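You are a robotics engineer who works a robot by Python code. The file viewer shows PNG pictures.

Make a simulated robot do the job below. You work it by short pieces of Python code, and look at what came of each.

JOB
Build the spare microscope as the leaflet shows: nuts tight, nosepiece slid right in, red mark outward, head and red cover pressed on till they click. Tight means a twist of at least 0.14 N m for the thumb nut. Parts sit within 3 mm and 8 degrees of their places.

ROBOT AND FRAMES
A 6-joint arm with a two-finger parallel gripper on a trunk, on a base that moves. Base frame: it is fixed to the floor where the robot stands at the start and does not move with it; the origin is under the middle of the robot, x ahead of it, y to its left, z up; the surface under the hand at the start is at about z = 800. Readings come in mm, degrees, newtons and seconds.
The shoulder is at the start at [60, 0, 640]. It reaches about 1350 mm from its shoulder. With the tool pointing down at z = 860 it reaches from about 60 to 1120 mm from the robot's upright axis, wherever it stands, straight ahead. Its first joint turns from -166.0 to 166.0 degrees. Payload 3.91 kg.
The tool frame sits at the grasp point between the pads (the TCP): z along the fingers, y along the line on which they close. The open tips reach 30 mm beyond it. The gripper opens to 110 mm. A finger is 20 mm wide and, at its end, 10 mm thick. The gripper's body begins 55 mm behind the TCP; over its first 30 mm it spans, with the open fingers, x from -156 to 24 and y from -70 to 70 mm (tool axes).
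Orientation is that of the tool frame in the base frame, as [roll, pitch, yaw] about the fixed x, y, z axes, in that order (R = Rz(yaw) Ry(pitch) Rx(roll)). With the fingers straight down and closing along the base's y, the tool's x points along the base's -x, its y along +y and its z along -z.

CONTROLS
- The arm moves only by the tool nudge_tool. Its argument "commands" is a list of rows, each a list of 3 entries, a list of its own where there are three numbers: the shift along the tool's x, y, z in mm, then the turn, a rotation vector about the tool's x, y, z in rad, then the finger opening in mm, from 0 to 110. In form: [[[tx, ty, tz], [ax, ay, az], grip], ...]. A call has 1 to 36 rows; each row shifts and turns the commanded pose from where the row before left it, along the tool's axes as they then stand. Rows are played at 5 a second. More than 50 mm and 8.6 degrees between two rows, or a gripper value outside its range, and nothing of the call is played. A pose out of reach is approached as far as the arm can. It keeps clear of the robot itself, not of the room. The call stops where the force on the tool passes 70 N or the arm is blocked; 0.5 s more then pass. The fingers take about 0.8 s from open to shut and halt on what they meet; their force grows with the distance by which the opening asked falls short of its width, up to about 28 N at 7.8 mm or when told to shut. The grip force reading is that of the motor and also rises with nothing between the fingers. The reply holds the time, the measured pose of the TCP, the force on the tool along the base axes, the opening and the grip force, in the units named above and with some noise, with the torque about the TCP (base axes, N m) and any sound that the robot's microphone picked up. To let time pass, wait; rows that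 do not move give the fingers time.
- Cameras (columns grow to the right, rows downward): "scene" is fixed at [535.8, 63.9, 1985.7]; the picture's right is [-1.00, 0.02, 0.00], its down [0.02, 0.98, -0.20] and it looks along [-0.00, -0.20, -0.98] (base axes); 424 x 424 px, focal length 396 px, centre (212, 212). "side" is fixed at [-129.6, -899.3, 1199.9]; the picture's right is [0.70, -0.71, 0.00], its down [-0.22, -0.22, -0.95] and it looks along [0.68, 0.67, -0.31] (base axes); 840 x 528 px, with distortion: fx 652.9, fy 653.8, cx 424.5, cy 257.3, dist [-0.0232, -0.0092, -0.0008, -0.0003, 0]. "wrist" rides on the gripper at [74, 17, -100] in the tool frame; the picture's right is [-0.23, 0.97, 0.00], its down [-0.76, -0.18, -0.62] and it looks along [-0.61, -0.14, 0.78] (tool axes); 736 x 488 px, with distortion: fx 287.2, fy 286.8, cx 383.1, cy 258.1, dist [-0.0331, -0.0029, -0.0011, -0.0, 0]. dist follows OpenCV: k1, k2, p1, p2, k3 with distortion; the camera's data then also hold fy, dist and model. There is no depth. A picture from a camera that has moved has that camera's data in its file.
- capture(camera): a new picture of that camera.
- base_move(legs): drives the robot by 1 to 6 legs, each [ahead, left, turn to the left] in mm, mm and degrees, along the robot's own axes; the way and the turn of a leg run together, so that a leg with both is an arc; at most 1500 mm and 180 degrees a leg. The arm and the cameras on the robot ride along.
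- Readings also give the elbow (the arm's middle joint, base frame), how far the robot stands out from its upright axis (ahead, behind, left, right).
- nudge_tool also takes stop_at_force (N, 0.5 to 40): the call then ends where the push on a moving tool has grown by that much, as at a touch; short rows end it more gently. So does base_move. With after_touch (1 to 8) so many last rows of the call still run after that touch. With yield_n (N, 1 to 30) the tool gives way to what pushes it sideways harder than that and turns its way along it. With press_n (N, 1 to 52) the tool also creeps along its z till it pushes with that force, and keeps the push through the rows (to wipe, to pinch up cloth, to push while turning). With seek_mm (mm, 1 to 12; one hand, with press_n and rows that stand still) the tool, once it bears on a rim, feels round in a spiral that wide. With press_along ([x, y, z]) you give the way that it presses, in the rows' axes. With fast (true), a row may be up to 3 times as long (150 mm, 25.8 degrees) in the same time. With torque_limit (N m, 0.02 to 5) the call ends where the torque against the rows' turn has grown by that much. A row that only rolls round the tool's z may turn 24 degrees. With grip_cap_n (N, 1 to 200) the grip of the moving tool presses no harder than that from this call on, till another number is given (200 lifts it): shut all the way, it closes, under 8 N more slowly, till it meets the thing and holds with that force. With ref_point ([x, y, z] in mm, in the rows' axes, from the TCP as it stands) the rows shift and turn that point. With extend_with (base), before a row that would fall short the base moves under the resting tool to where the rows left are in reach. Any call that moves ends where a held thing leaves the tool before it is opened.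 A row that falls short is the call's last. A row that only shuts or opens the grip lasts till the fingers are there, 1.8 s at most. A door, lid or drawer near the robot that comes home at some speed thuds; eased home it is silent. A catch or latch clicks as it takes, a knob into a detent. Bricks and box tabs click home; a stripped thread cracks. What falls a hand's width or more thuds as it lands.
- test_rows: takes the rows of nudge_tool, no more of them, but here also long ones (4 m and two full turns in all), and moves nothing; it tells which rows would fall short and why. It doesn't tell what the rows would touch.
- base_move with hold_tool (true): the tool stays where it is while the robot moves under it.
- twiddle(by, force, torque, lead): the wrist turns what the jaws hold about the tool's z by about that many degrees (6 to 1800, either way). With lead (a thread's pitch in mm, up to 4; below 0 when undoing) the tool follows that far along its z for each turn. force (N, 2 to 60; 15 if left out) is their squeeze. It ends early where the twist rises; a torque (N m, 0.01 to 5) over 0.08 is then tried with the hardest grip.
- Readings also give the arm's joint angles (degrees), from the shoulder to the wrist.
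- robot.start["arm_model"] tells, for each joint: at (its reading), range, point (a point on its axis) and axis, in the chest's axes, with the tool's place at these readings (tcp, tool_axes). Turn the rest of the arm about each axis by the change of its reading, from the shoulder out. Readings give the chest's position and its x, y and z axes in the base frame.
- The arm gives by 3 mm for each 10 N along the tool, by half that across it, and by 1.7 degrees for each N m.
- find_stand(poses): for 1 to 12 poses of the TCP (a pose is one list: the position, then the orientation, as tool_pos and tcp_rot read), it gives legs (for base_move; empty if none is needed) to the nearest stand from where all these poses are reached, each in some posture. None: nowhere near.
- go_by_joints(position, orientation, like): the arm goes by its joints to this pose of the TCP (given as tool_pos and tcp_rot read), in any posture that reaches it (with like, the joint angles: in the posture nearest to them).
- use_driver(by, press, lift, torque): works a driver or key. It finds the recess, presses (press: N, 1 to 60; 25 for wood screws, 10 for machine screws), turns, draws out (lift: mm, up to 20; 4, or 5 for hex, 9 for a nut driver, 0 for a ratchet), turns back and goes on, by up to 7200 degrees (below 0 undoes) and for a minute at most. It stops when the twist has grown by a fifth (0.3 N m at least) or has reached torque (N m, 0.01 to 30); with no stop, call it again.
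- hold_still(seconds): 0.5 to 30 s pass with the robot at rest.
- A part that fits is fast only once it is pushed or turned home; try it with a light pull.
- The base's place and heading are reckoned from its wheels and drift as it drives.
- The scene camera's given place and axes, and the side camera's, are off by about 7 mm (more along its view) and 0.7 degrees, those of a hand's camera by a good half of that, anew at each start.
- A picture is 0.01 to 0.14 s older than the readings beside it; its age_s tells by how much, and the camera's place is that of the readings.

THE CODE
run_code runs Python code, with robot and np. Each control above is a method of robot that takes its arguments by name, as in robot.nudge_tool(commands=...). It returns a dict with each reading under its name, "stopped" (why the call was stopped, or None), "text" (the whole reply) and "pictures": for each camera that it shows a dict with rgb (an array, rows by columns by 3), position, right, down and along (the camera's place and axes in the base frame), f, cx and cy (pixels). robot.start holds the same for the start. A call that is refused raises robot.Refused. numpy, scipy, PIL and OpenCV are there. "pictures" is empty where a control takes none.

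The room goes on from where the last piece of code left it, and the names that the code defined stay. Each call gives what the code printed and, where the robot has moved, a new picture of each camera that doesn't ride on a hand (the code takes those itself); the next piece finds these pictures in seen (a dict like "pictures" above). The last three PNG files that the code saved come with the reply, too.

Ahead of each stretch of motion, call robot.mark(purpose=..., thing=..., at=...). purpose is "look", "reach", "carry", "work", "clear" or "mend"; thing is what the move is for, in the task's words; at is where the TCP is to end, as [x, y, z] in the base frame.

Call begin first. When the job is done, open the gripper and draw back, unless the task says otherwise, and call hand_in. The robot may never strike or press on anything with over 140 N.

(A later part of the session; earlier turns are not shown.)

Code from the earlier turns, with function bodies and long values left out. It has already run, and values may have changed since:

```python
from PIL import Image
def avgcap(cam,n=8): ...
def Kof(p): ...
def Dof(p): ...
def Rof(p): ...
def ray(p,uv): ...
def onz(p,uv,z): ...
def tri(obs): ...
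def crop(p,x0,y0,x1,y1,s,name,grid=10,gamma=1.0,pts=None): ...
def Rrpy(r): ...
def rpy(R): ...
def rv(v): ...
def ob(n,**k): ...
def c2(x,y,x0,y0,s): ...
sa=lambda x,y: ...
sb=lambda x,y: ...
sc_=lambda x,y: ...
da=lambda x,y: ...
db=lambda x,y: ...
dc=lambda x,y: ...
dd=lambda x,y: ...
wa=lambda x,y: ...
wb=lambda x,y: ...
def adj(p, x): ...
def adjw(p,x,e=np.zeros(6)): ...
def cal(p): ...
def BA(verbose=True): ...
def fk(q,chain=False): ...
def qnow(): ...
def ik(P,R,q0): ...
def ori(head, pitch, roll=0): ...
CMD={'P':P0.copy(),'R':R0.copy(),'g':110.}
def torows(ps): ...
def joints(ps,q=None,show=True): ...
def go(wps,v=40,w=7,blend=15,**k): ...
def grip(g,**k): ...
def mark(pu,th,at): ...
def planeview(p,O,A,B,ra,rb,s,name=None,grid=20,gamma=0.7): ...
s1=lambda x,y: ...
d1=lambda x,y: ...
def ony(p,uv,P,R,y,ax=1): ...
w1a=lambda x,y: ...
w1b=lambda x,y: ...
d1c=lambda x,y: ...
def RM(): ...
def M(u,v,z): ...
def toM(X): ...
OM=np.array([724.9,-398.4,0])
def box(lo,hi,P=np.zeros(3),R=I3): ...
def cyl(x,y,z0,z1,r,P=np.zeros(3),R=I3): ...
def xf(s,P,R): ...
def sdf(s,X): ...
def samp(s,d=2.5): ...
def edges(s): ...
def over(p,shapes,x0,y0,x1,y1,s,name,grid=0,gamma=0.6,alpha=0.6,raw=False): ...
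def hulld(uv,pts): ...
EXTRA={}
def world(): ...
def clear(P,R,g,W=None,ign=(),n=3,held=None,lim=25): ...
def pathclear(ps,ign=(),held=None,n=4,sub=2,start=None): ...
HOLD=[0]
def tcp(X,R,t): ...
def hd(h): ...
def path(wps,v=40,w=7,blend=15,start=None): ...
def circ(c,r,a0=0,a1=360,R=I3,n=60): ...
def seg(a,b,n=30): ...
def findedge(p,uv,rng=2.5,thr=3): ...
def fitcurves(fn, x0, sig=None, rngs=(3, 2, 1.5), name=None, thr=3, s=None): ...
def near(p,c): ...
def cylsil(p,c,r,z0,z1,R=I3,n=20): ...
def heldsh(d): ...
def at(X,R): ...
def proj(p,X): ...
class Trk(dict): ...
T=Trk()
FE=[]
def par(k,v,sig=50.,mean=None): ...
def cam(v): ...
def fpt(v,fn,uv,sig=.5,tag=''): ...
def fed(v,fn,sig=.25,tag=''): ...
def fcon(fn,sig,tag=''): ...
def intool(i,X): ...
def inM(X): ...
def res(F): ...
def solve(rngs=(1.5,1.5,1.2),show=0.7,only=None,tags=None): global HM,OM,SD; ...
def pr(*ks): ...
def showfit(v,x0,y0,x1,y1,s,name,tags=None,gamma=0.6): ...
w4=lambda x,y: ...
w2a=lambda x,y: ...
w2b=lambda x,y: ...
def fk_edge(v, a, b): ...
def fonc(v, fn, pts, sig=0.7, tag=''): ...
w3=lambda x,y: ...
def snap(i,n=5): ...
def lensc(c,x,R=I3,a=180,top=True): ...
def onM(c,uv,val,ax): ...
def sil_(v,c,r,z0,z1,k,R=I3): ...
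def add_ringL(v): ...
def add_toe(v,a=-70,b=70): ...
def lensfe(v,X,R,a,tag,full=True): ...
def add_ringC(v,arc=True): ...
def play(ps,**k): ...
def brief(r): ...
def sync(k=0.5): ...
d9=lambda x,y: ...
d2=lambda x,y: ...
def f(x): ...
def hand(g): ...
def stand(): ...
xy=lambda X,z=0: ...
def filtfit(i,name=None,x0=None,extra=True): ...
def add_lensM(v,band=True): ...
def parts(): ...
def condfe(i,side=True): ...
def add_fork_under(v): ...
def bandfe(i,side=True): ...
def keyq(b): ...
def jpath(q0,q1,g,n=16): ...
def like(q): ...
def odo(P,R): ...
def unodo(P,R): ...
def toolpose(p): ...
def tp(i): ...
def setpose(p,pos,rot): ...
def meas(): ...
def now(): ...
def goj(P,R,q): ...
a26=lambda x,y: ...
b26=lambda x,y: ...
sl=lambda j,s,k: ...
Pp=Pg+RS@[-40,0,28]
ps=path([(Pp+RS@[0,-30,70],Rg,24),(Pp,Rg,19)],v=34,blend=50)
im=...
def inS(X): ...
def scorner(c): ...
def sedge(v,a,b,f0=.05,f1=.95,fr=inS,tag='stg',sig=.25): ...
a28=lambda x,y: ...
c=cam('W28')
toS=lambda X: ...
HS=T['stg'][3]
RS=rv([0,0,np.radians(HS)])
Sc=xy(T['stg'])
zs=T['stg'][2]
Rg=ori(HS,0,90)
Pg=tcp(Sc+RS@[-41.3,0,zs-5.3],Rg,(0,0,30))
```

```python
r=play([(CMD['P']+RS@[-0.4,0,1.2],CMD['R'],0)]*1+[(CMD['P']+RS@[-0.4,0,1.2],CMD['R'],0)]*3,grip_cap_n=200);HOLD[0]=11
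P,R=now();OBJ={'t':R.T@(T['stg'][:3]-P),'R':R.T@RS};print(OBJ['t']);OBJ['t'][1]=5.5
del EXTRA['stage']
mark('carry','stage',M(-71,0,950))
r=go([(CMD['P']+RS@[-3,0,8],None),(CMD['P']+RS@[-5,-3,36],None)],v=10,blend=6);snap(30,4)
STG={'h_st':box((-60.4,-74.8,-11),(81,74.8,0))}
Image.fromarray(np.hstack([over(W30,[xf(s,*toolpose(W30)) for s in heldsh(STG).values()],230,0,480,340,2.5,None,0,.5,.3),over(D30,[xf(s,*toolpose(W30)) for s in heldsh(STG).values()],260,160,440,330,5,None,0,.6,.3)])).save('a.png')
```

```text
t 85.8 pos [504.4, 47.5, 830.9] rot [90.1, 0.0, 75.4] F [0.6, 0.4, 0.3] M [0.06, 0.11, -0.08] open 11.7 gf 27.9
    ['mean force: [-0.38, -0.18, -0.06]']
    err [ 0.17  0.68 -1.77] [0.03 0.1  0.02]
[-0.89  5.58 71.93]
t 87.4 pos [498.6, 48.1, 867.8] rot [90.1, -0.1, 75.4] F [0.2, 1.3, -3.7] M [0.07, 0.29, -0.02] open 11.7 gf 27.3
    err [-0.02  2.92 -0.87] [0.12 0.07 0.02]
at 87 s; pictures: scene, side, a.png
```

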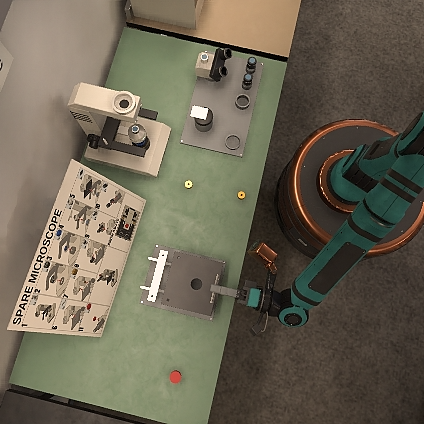

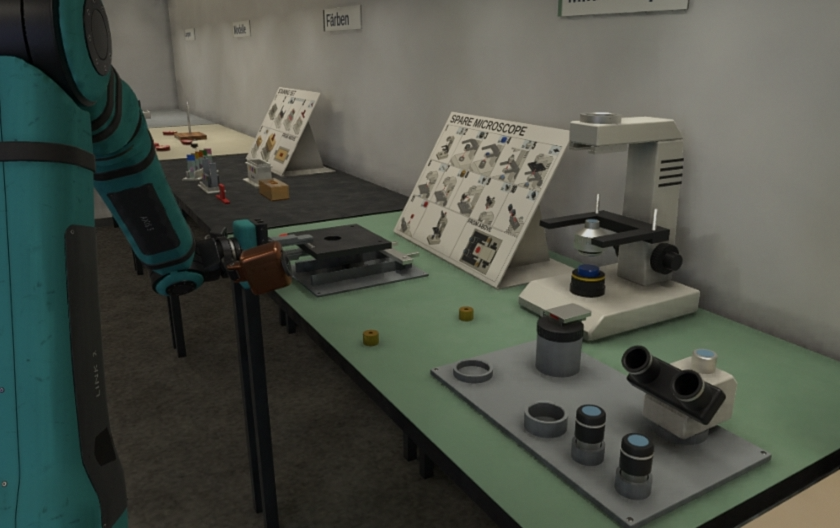

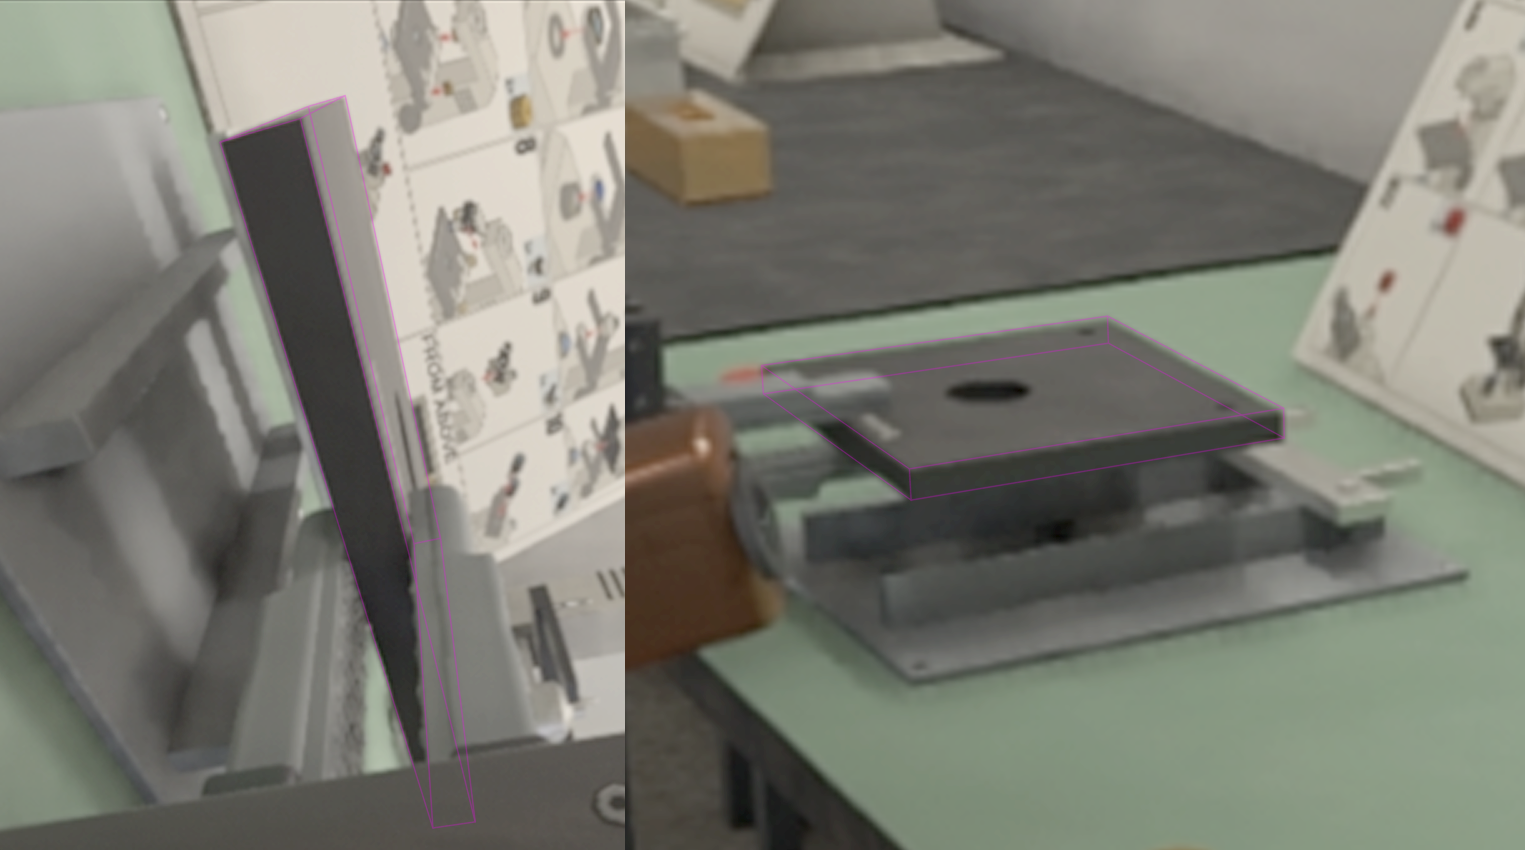

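```python
sync(0.4)
Rp=RM()@OBJ['R'].T
def gentle(wps,v,blend,w=7,acc=5):
    ps=path(wps,v/8,w/8,blend);n=len(ps);k=0;out=[];s=0
    while k<n:
        s=min(8,s+8/acc,max(1,np.sqrt(2*(8/acc)*(n-k))-8/acc/2));k=min(n,k+max(1,round(s)));out.append(ps[k-1])
    return out
ps=gentle([(at(M(-275,330,897),Rp),Rp,0),(at(M(-262,150,915),Rp),Rp,0),(at(M(-200,10,968),Rp),Rp,0),(at(M(-112,0,970),Rp),Rp,0)],26,70)
print(pathclear(ps,held=heldsh(STG),n=6,sub=1));joints(ps);print(np.linalg.norm(np.diff([p[0] for p in ps],axis=0),axis=1).round())
r=play(ps);sync();snap(31)
Image.fromarray(np.hstack([over(W31,[xf(s,*toolpose(W31)) for s in heldsh(STG).values()]+list(stand().values()),290,20,560,320,3.5,None,10,.7,.3),over(D31,[xf(s,*toolpose(W31)) for s in heldsh(STG).values()],470,110,610,320,5,None,0,.6,.3)])).save('a.png')
```

```text
sync [-0.42  2.75 -0.72] [0.17 0.09 0.1 ]
[(14.3, 'h_st', 'forkL', 20), (14.3, 'h_st', 'forkR', 20), (16.8, 'rail', 'table', 0), (21.7, 'h_st', 'cM2', 22)]
n 23 end [-11. -11. 135.  43. -42.  56.] min [-54. -17. 123.  43. -75.  45.] max [-11.  11. 141.  75. -42.  56.] step [4. 2. 2. 3. 3. 2.]
[10. 16. 19. 25. 26. 26. 26. 26. 26. 25. 26. 26. 26. 25. 24. 23. 23. 21.
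 19. 13.  5.  1.]
t 92.9 pos [557.7, -349.0, 962.2] rot [90.1, -0.3, 74.5] F [1.3, 0.1, -2.4] M [0.09, 0.28, 0.01] open 11.7 gf 27.5
    err [ 3.08  0.27 -2.22] [ 0.16 -0.07  0.22]
sync [ 2.59  0.59 -1.97] [ 0.17 -0.16  0.22]
at 93 s; pictures: scene, side, a.png
```

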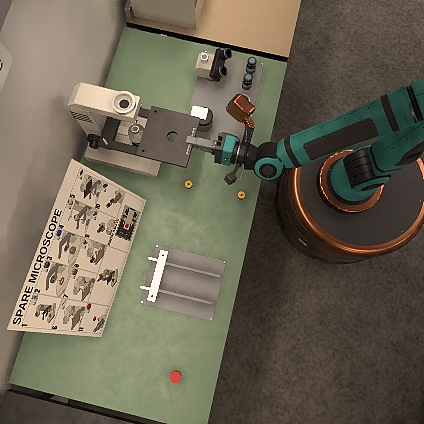

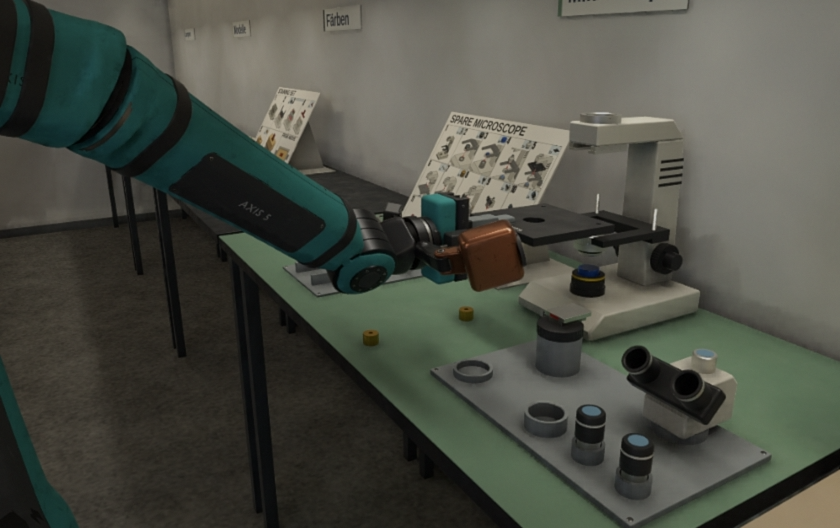

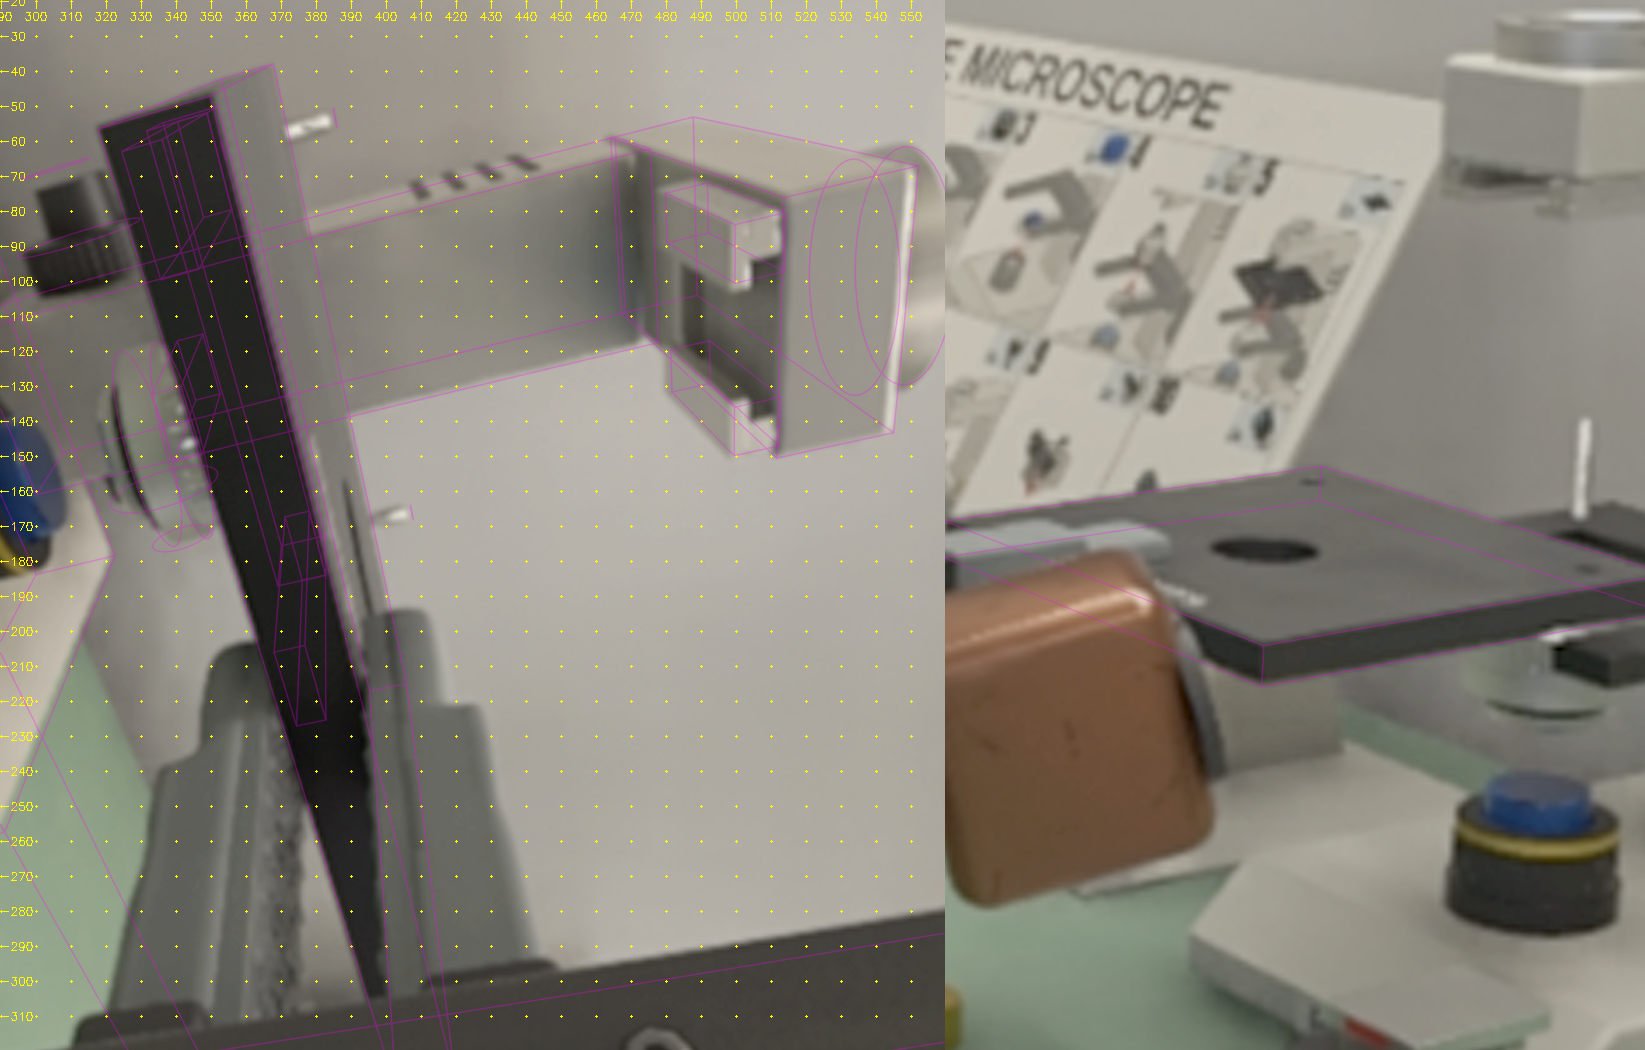

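```python
RSH=OBJ['R'].copy();par('sth',[*OBJ['t'],0,0,0],[1.5,.3,1.5,.3,.7,1])
def inSH(i): return lambda X:intool(i,np.array(X,float)@(RSH@rv(np.radians(T['sth'][3:]))).T+T['sth'][:3])
def stagefe(i):
    f=inSH(i);w,d,s=f'W{i}',f'D{i}',f'S{i}';k=dict(fr=f,tag='sh')
    sedge(w,(0,1,0),(0,-1,0),.02,.25,**k);sedge(w,(0,1,1),(0,-1,1),.25,.42,**k);sedge(w,(0,1,0),(0,1,1),.2,.8,**k);sedge(w,(0,1,0),(1,1,0),.05,.9,**k);sedge(w,(1,1,0),(1,-1,0),.02,.95,**k)
    sedge(d,(0,1,0),(1,1,0),.4,.95,**k);sedge(d,(0,-1,0),(1,-1,0),**k);sedge(d,(0,-1,1),(1,-1,1),.05,.6,**k);sedge(d,(1,1,0),(1,-1,0),.02,.3,**k);fed(d,lambda:f(circ((0,0,0),T['sdim'][4])),.15,tag='sh');sedge(d,(0,-1,0),(0,-1,1),.2,.8,sig=.5,**k)
    sedge(s,(0,1,0),(0,-1,0),.03,.35,**k);sedge(s,(0,1,1),(1,1,1),.03,.9,**k)
stagefe(31);fed('S31',lambda:inSH(31)(circ((0,0,0),T['sdim'][4],20,160)),tag='sh')
par('col',[88,27.5,1071,29])
def standfe(v):
    fed(v,lambda:inM(seg((T['col'][0],-T['col'][1],1010),(T['col'][0],-T['col'][1],1060))),tag='col')
    fed(v,lambda:inM(seg((T['arm'][0],-T['col'][3],1075),(T['arm'][0],-T['col'][3],1095))),tag='col')
    fed(v,lambda:inM(seg((T['slot'][0],-14,T['slot'][4]),(T['slot'][0],14,T['slot'][4]))),tag='col')
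for v in('W26','W27','W31'): standfe(v)
a31=lambda x,y:c2(x,y,290,20,3.5)
fpt('W31',lambda:inM(T['stud']),a31(331,119),.5,'stud');fpt('W31',lambda:inM(T['stud']*[1,-1,1]),a31(409,513),.5,'stud')
crop(W31,465,60,560,160,12,'b.png',10,1.0)
solve((2.5,2,1.5,1.2));pr('odo','e31','sth','col','slot','M');print(toM(inSH(31)([(0,0,0),(66,60,0),(66,-60,0)])))
Image.fromarray(np.hstack([showfit('S31',125,95,205,175,9,None),showfit('D31',480,180,640,260,9,None)])).resize((1620,540)).save('a.png')
```

```text
[('D0', 'ringC', 1.4), ('D0', 'tip', 1.2), ('W0', 'tip', 1.3), ('W2', 'tip', 1.7), ('W4', 'tip', 1.3), ('S0', 'fork', 0.9), ('D9', 'lh', 0.9), ('W12', 'cnd', 0.9), ('W25', 'fork', 0.8), ('W25', 'fork', 0.8), ('W27', 'p26', 2.5), ('W28', 'stg', 1.6)]
odo [-1.62  1.7   0.24 -0.36] +- [0.7  0.7  0.53 0.09]
e31 [ 0.58 -0.01  0.18  0.01 -0.   -0.05] +- [0.65 0.6  0.5  0.11 0.11 0.11]
sth [-0.23  5.37 71.33  0.06  0.22  0.09] +- [0.31 0.11 0.7  0.09 0.07 0.07]
col [  92.15   28.64 1071.     27.78] +- [ 1.67  0.73 50.    0.39]
slot [ -31.47   17.5    12.33 1064.67 1071.47 1059.98   27.37] +- [0.52 0.26 0.31 0.43 0.39 0.47 0.51]
M [ 728.83 -399.11  -16.06] +- [0.44 0.25 0.06]
[[-109.37    2.43  968.23]
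 [ -43.62   62.71  968.39]
 [ -43.12  -57.29  967.82]]
at 93 s; pictures: b.png, a.png
```

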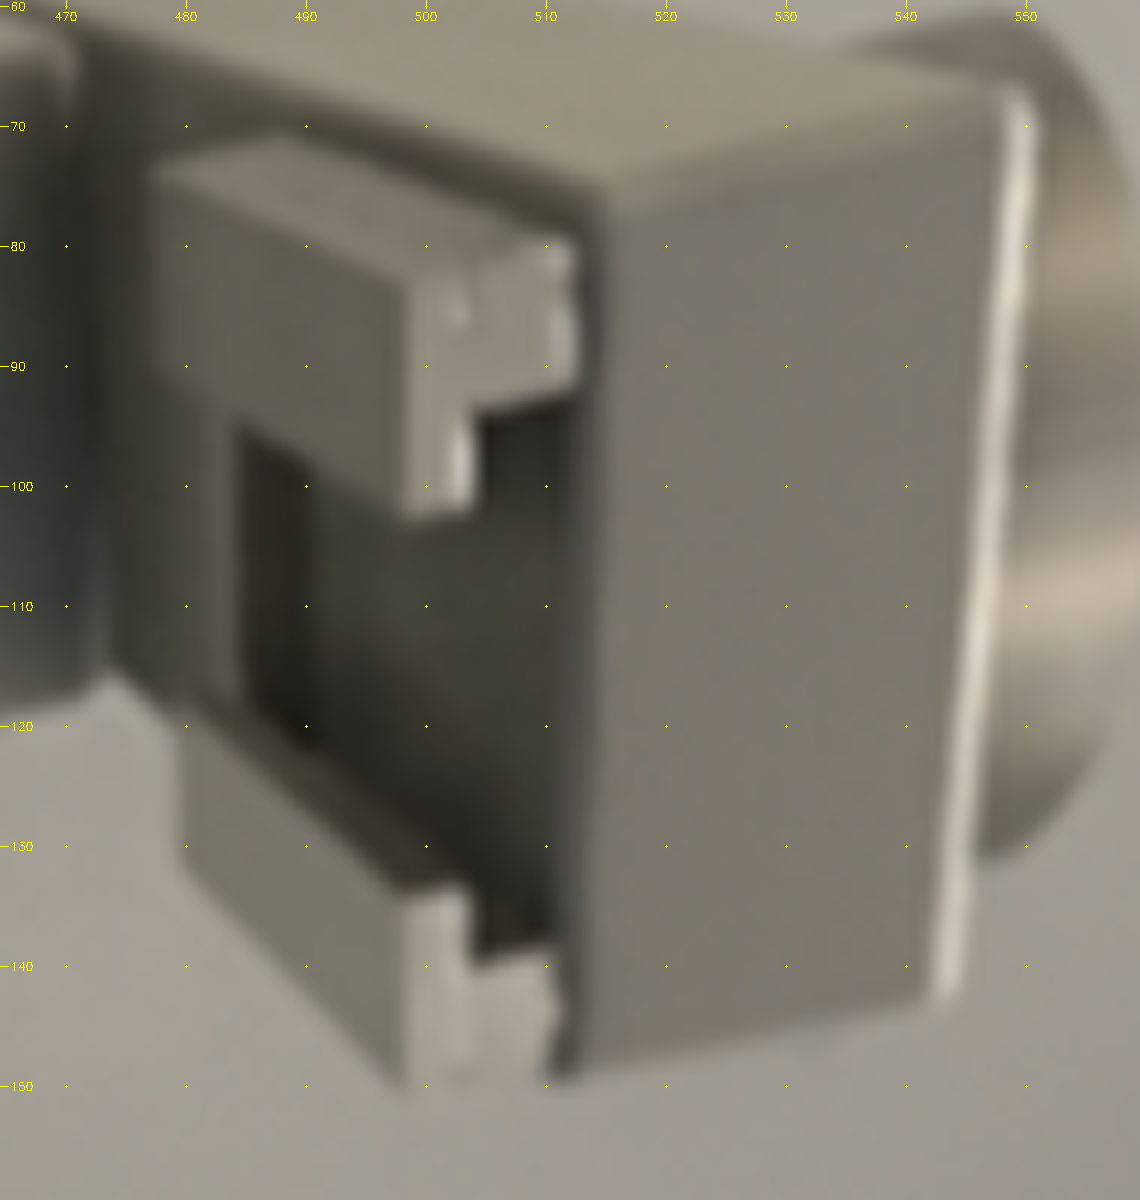

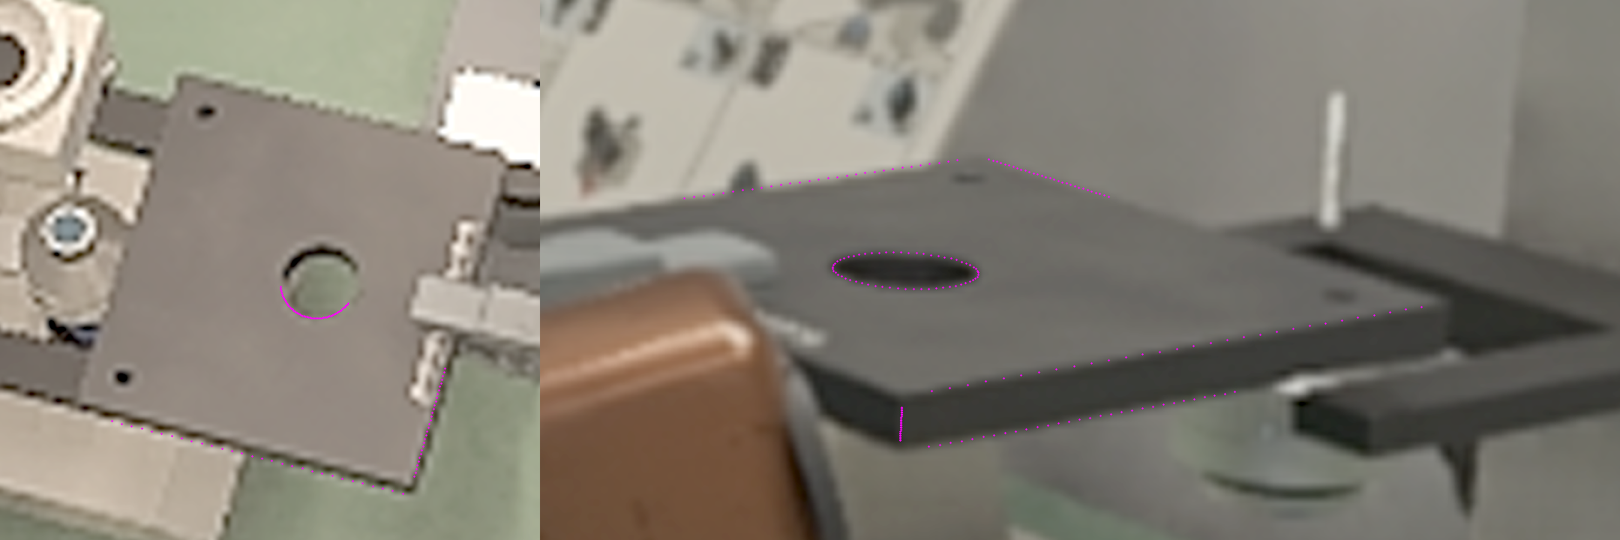

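```python
b31=lambda x,y:c2(x,y,465,60,12)
SL31=[((1,1,3),b31(476,414)),((2,1,3),b31(472,511)),((1,1,4),b31(578,390)),((1,-1,3),b31(472,967)),((2,-1,3),b31(469,887)),((1,-1,4),b31(555,945)),((6,1,5),b31(406,284)),((2,1,5),b31(404,523)),((2,-1,5),b31(404,900))]
for a,u in SL31: fpt('W31',lambda a=a:sl(*a),u,.4,'slot')
q=1620/2160
for s,us,ud in[(1,(123,377),(967,178)),(-1,(206,111),(1339,295))]:
    fpt('S31',lambda s=s:inSH(31)((66,60*s,0)),c2(us[0]/q,us[1]/q,125,95,9),.3,'sh');fpt('D31',lambda s=s:inSH(31)((66,60*s,0)),c2(ud[0]/q-720,ud[1]/q,480,180,9),.4,'sh')
solve((1.5,1.2),show=0);pr('sth','slot');print(toM(inSH(31)([(0,0,0),(66,60,0),(66,-60,0)])))
def upd(): OBJ.update(t=T['sth'][:3].copy(),R=RSH@rv(np.radians(T['sth'][3:])));return RM()@OBJ['R'].T
Rp=upd();CMD['P'],CMD['R']=tp(31)
ps=gentle([(at(M(-55,0,997),Rp),Rp,0),(at(M(-8,0,996),Rp),Rp,0),(at(M(-0.5,0,993),Rp),Rp,0)],14,16,acc=3);print(pathclear(ps,held=heldsh(STG),n=6,sub=1))
r=play(ps);snap(32);stagefe(32);standfe('W32')
solve((3,2,1.5),only=['e32'],tags=('sh','col'),show=0);pr('e32');print(toM(inSH(32)([(0,0,0),(66,60,0),(66,-60,0)])))
Image.fromarray(np.hstack([showfit('S32',85,85,165,165,9,None),showfit('D32',525,170,685,250,9,None)])).resize((1620,540)).save('a.png')
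over(cam('W32'),stand(),330,0,640,220,5,'b.png',10,.9,.3,True);
```

```text
sth [-0.49  5.36 71.33  0.03  0.23  0.06] +- [0.29 0.11 0.69 0.09 0.07 0.07]
slot [ -31.33   17.92   12.35 1064.06 1071.56 1059.41   26.96] +- [0.49 0.14 0.14 0.39 0.38 0.39 0.27]
[[-109.8     2.18  968.43]
 [ -44.02   62.43  968.52]
 [ -43.57  -57.57  968.05]]
[(3.5, 'h_st', 'studL', 10), (3.5, 'h_st', 'studR', 10), (7.5, 'h_st', 'column', 10), (12.0, 'h_st', 'cM2', 1), (14.3, 'h_st', 'forkR', 0), (14.7, 'h_st', 'forkL', 0)]
t 95.4 pos [659.8, -380.6, 987.6] rot [90.0, 0.0, 74.0] F [0.4, 0.5, -3.0] M [0.05, 0.29, 0.03] open 11.7 gf 28.3
    err [-2.46 -0.45  0.39] [-0.06  0.14 -0.26]
e32 [ 0.25  0.31 -0.61  0.01  0.01  0.14] +- [0.14 0.19 0.12 0.1  0.1  0.09]
[[ -2.89  -0.96 993.03]
 [ 63.31  58.82 992.84]
 [ 62.92 -61.18 993.14]]
at 95 s; pictures: scene, side, a.png, b.png
```

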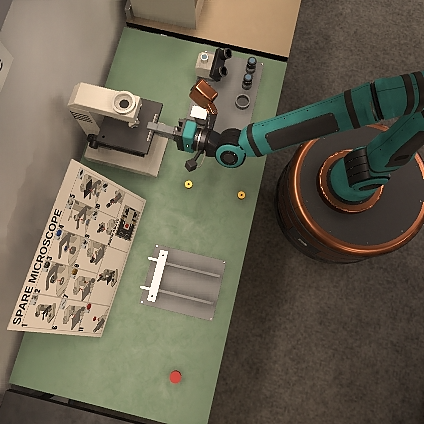

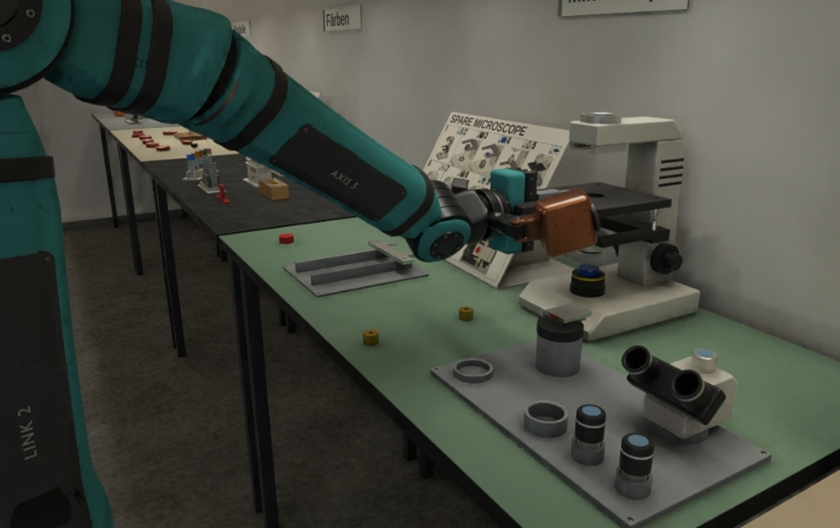

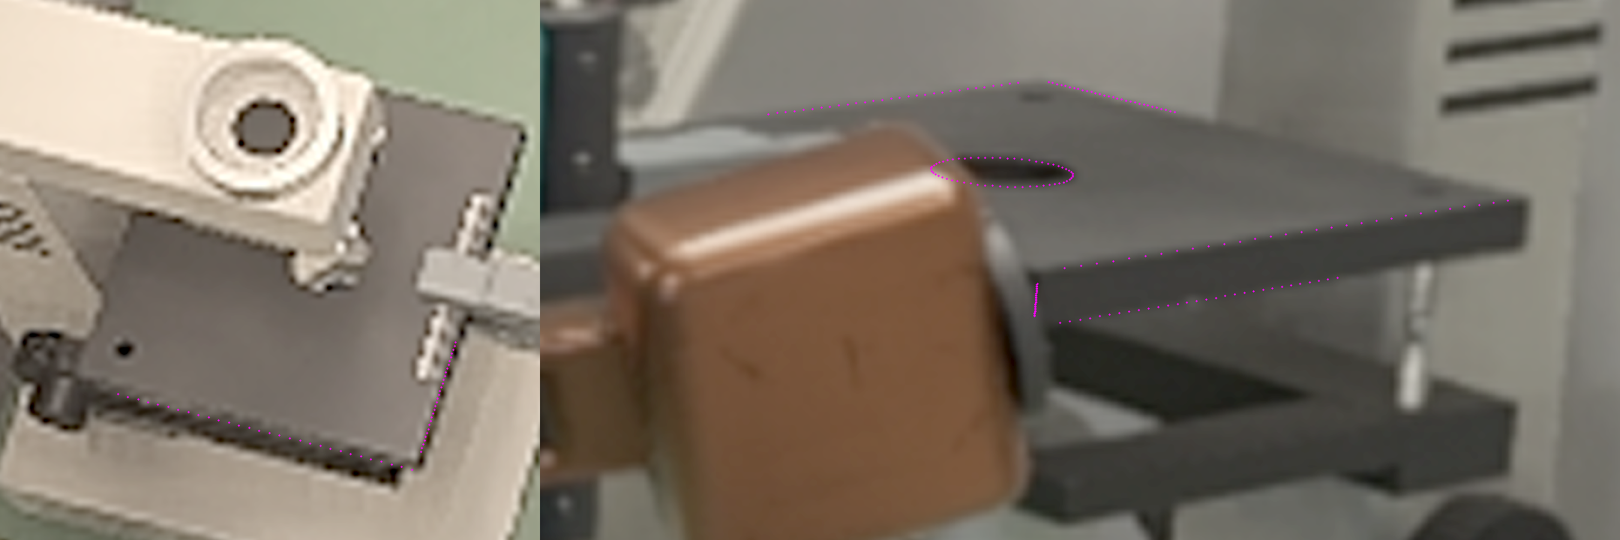

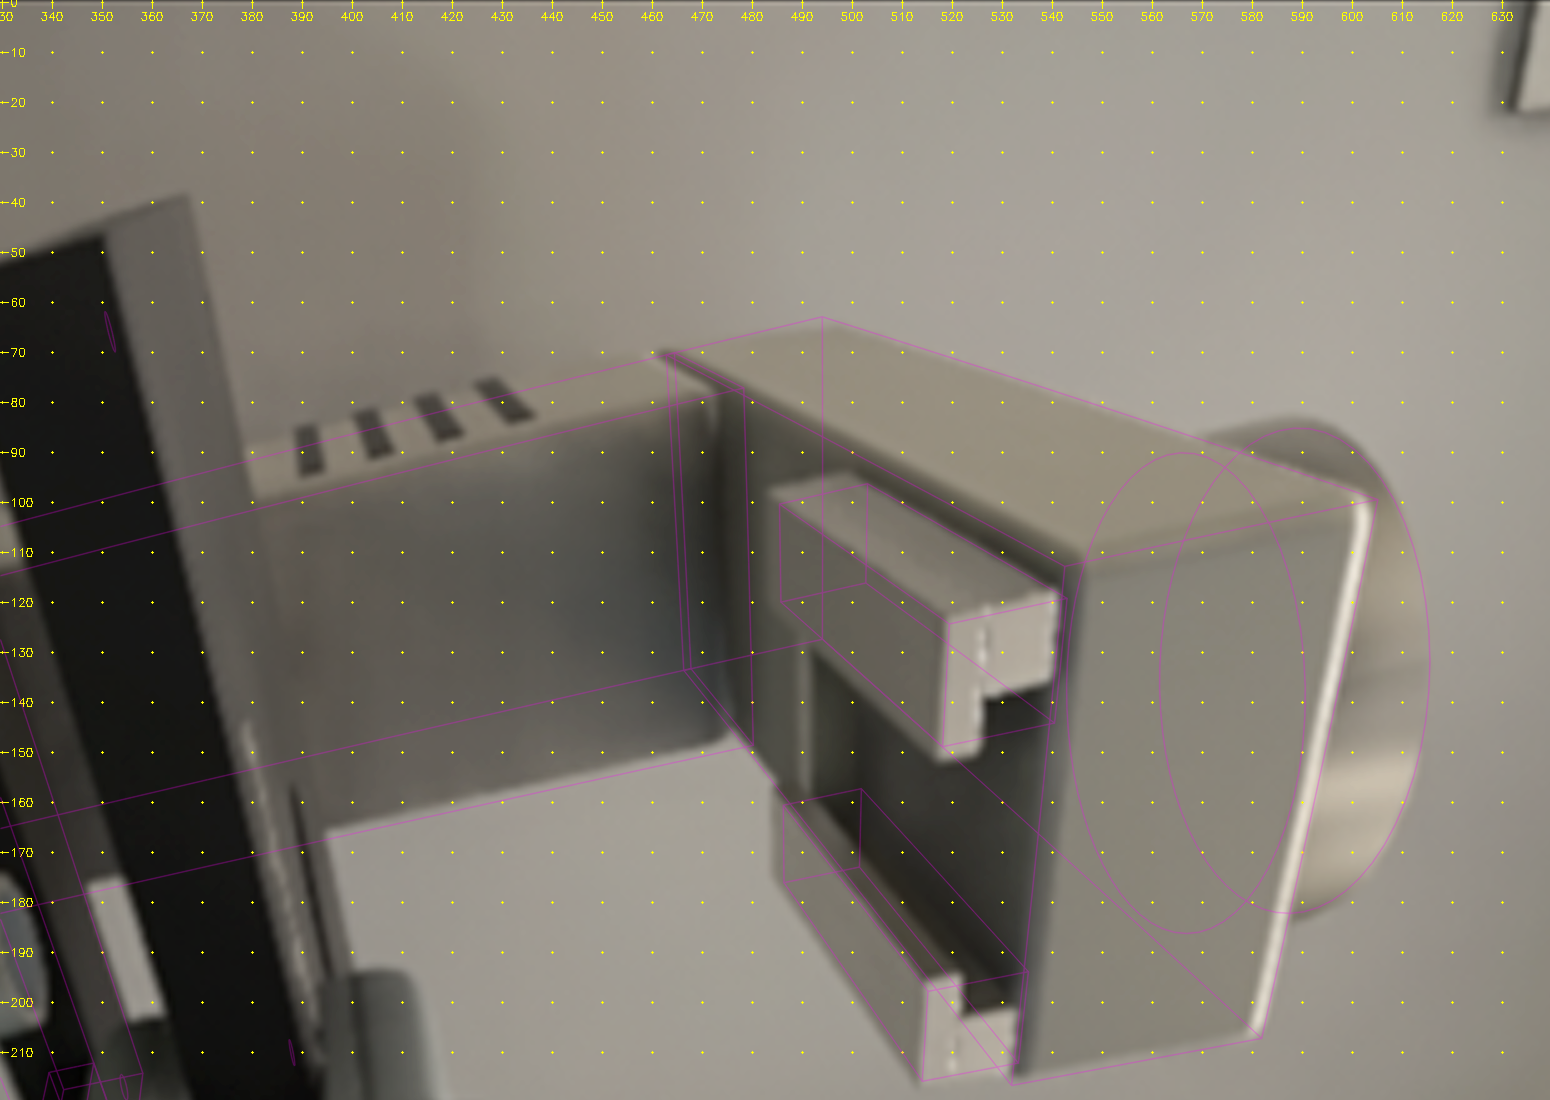

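```python
b32=lambda x,y:c2(x,y,330,0,5)
for a,u in [((1,1,3),b32(986,698)),((2,1,3),b32(981,754)),((1,1,4),b32(1055,680)),((1,-1,3),b32(961,1016)),((2,-1,3),b32(963,971)),((1,-1,4),b32(1018,1004)),((6,1,5),b32(945,616)),((2,1,5),b32(940,763)),((2,-1,5),b32(924,980)),((6,-1,5),b32(920,1088))]: fpt('W32',lambda a=a:sl(*a),u,.5,'slot')
fpt('S32',lambda:inSH(32)((66,60,0)),c2(124/q,349/q,85,85,9),.3,'sh')
for s,ud in[(1,(1034,95)),(-1,(1430,188))]: fpt('D32',lambda s=s:inSH(32)((66,60*s,0)),c2(ud[0]/q-720,ud[1]/q,525,170,9),.4,'sh')
solve((1.5,1.2),show=0);pr('sth','slot','e32','stud');print(toM(inSH(32)([(0,0,0),(66,60,0),(66,-60,0)])))
Rp=upd();CMD['P'],CMD['R']=tp(32);du=T['stud'][0]-66
r=go([(at(M(du,0,991),Rp),Rp,0),(at(M(du,0,980),Rp),Rp,0)],v=1.8,w=.5,blend=1,stop_at_force=2.5);snap(33);stagefe(33);standfe('W33')
solve((3,2,1.5),only=['e33'],tags=('sh','col'),show=0);pr('e33');print(toM(inSH(33)([(0,0,0),(66,60,0),(66,-60,0)])))
Image.fromarray(np.hstack([showfit('S33',85,85,165,165,9,None),showfit('D33',525,170,685,250,9,None)])).resize((1620,540)).save('a.png')
```

```text
sth [-0.54  5.42 71.22 -0.    0.24  0.06] +- [0.27 0.1  0.61 0.07 0.05 0.06]
slot [ -31.44   17.98   12.35 1063.87 1071.66 1059.47   26.8 ] +- [0.44 0.11 0.1  0.36 0.36 0.35 0.17]
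e32 [ 0.21  0.03 -0.45 -0.    0.01  0.09] +- [0.52 0.52 0.44 0.1  0.1  0.1 ]
stud [ 65.91  59.86 978.08] +- [0.3  0.13 0.33]
[[ -2.76  -1.23 993.13]
 [ 63.42  58.58 992.89]
 [ 63.06 -61.42 993.27]]
t 97.7 pos [662.2, -379.7, 977.4] rot [90.1, -0.1, 74.4] F [1.2, 0.2, -3.3] M [0.06, 0.29, -0.01] open 11.7 gf 28.0
    ["stopped in row 9: the force on the tool changed by as much as was asked; the commanded pose now lies on the row's line, as far along as the tool got"]
    err [-0.36  0.51  3.14] [0.03 0.22 0.19]
e33 [ 0.26 -0.01  0.01  0.04 -0.1   0.06] +- [0.13 0.2  0.12 0.1  0.1  0.09]
[[ -0.36   0.75 983.6 ]
 [ 65.44  60.97 983.45]
 [ 65.84 -59.03 983.51]]
at 98 s; pictures: scene, side, a.png
```

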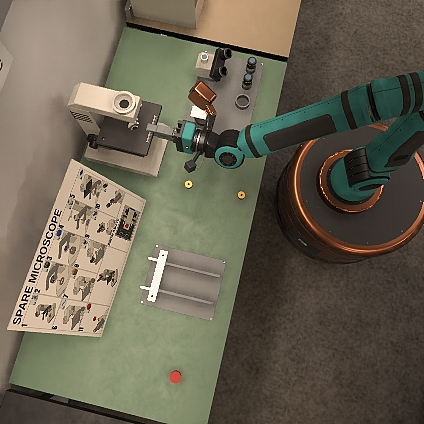

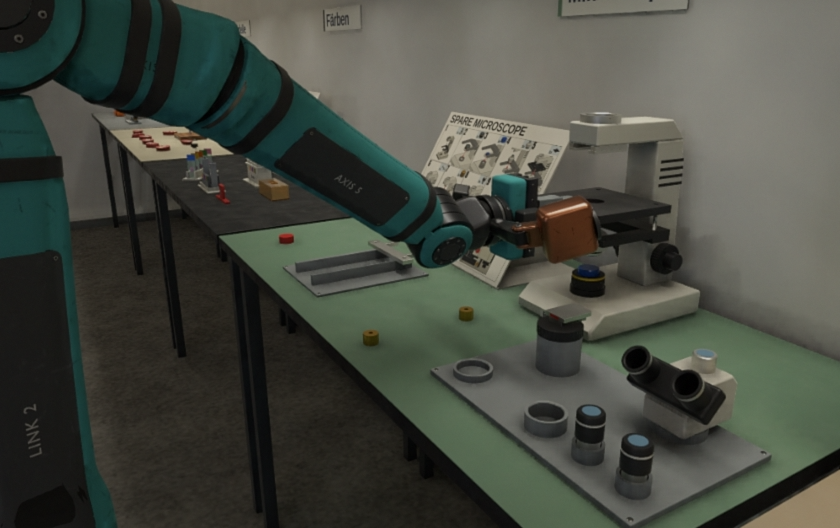

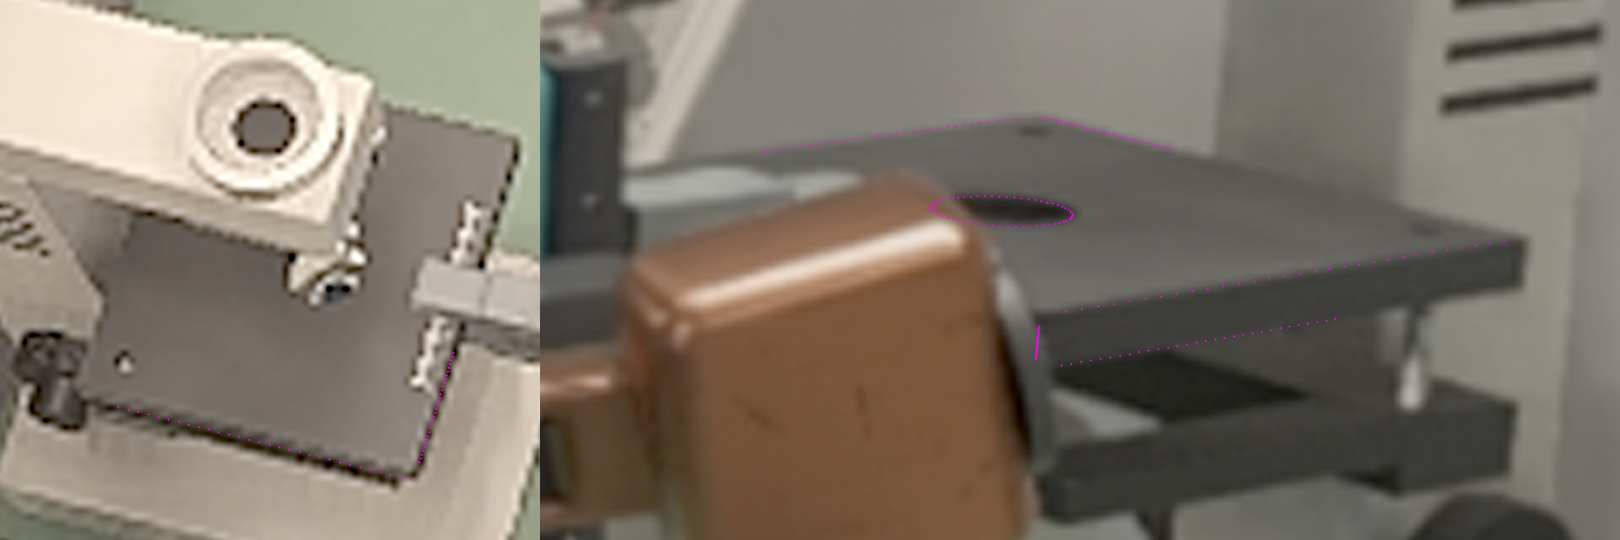

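```python
CMD['P'],CMD['R']=tp(33)
r=go([(at(M(du,0.1,980),Rp),Rp,0),(at(M(du,0.1,952),Rp),Rp,0)],v=3.5,w=.5,blend=1,stop_at_force=6);snap(34);stagefe(34);standfe('W34')
solve((3,2,1.5),only=['e34'],tags=('sh','col'),show=0);pr('e34');print(toM(inSH(34)([(0,0,0),(66,60,0),(66,-60,0)])))
Image.fromarray(np.hstack([showfit('S34',85,85,165,165,9,None),showfit('D34',525,180,685,260,9,None)])).resize((1620,540)).save('a.png')
crop(W34,280,0,500,300,3.5,'b.png',0,.6);
```

```text
t 100.5 pos [662.5, -381.5, 950.4] rot [89.7, 0.1, 74.3] F [0.0, -0.5, -0.8] M [0.06, 0.26, 0.04] open 11.7 gf 28.3
    ["stopped in row 11: the force on the tool changed by as much as was asked; the commanded pose now lies on the row's line, as far along as the tool got"]
    err [-0.1  -1.38  4.14] [-0.27 -0.11  0.09]
e34 [ 0.12  0.09 -0.21  0.18 -0.13  0.1 ] +- [0.12 0.19 0.13 0.1  0.1  0.09]
[[ -0.23  -0.91 956.79]
 [ 65.62  59.25 957.1 ]
 [ 65.92 -60.75 957.17]]
at 100 s; pictures: scene, side, a.png, b.png
```

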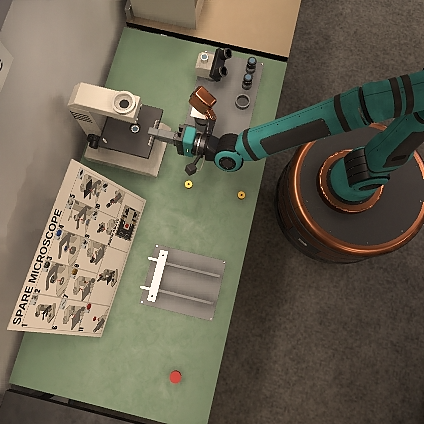

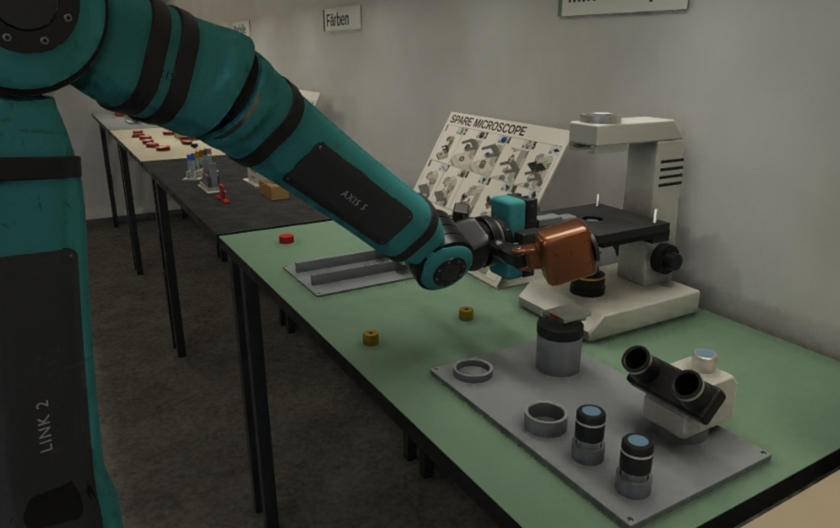

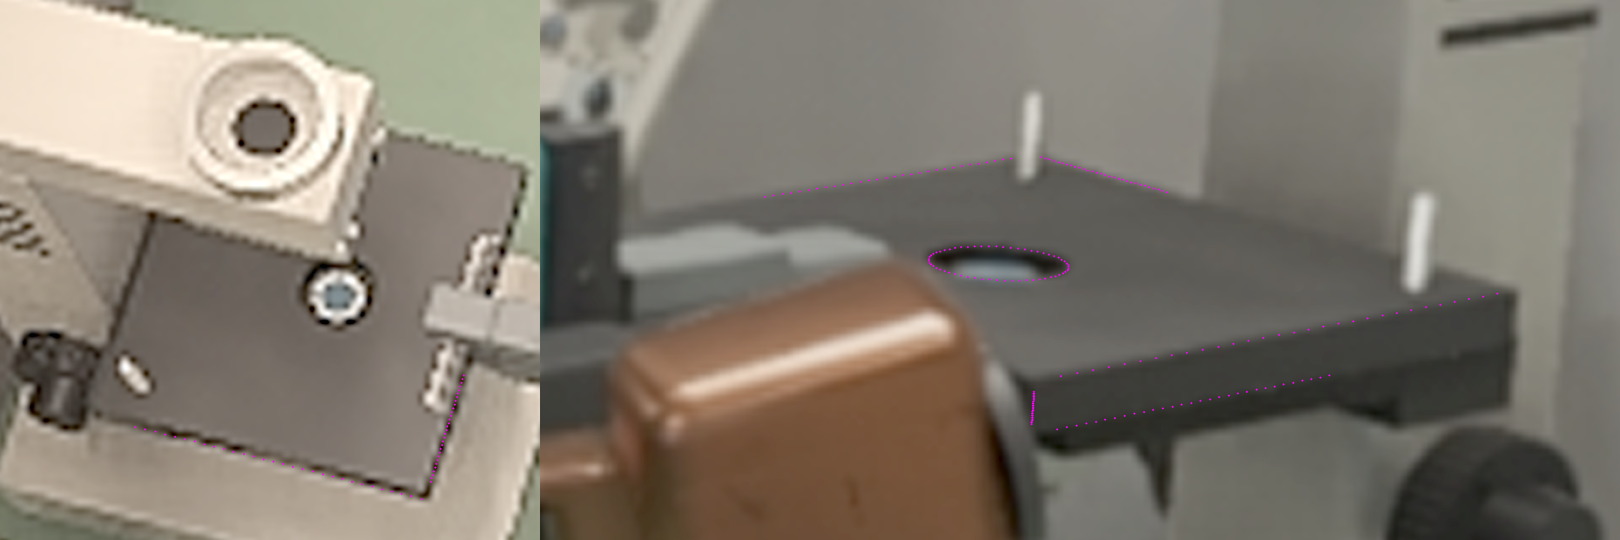

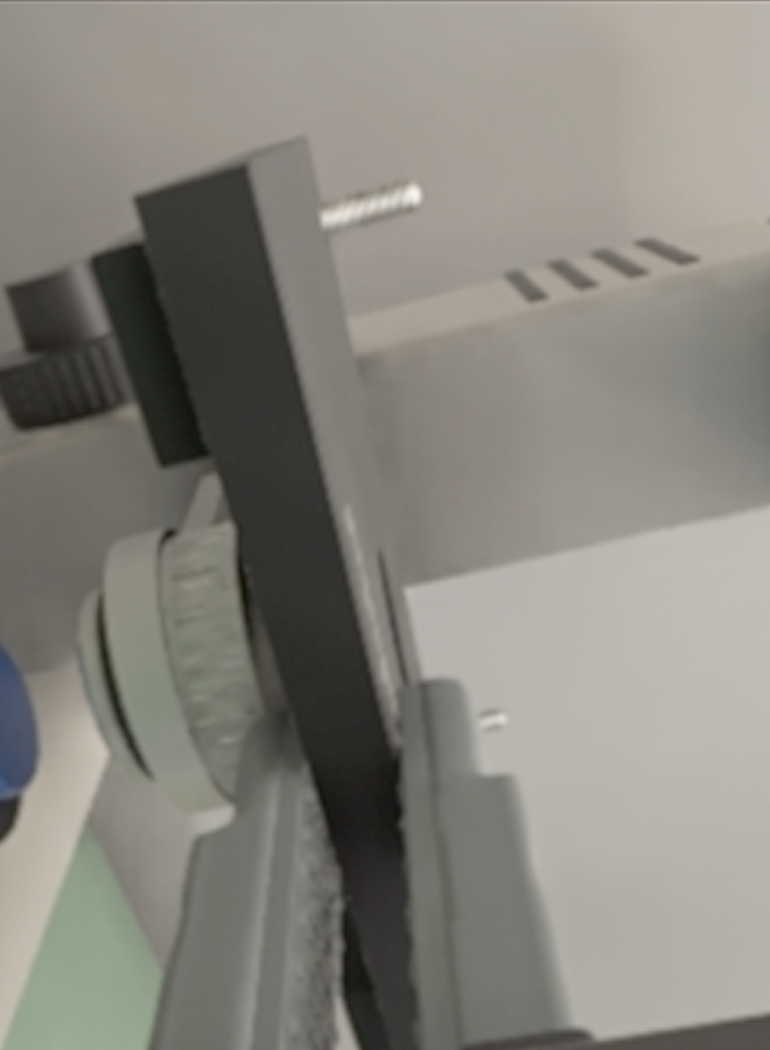

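```python
HOLD[0]=0;CMD['P'],CMD['R']=tp(34)
Pq=CMD['P']+RM()@[-85,15,30]
mark('clear','stage',Pq)
r=grip(26)
EXTRA['stageM']=box((-60.5,-75,945.3),(81,75,956.5),OM,RM())
ps=path([(CMD['P']+RM()@[-42,0,0],None,26),(Pq,None,40)],v=24,blend=20);print(pathclear(ps,n=4))
r=play(ps);sync();snap(35)
crop(W5['rgb'][::-1,::-1].copy(),0,320,190,440,7,'a.png',0,0.6)
Image.fromarray(np.hstack([crop(D35,350,230,440,290,12,None,10,.6),crop(S35,135,243,175,303,12,None,10,1.5)])).save('b.png')
```

```text
t 101.0 pos [662.3, -380.8, 952.5] rot [89.8, 0.1, 74.3] F [0.7, 0.1, 0.9] M [-0.02, 0.0, 0.0] open 25.7 gf 0.2
    ['mean force: [-0.25, -0.3, -0.79]']
    err [0.14 0.44 1.83] [-0.13  0.27 -0.06]
[(7.1, 'tip-', 'stageM', 1), (7.4, 'tip+', 'stageM', 0), (15.3, 'fin-', 'stageM', 0), (15.4, 'fin+', 'stageM', 0)]
t 102.8 pos [584.6, -342.1, 981.1] rot [89.7, 0.0, 74.2] F [-0.3, -0.3, 0.0] M [0.01, 0.01, 0.0] open 39.7 gf 0.0
    err [0.19 1.64 0.43] [-0.06  0.14 -0.16]
sync [0.14 1.58 1.2 ] [ 0.01  0.08 -0.11]
at 103 s; pictures: scene, side, a.png, b.png
```

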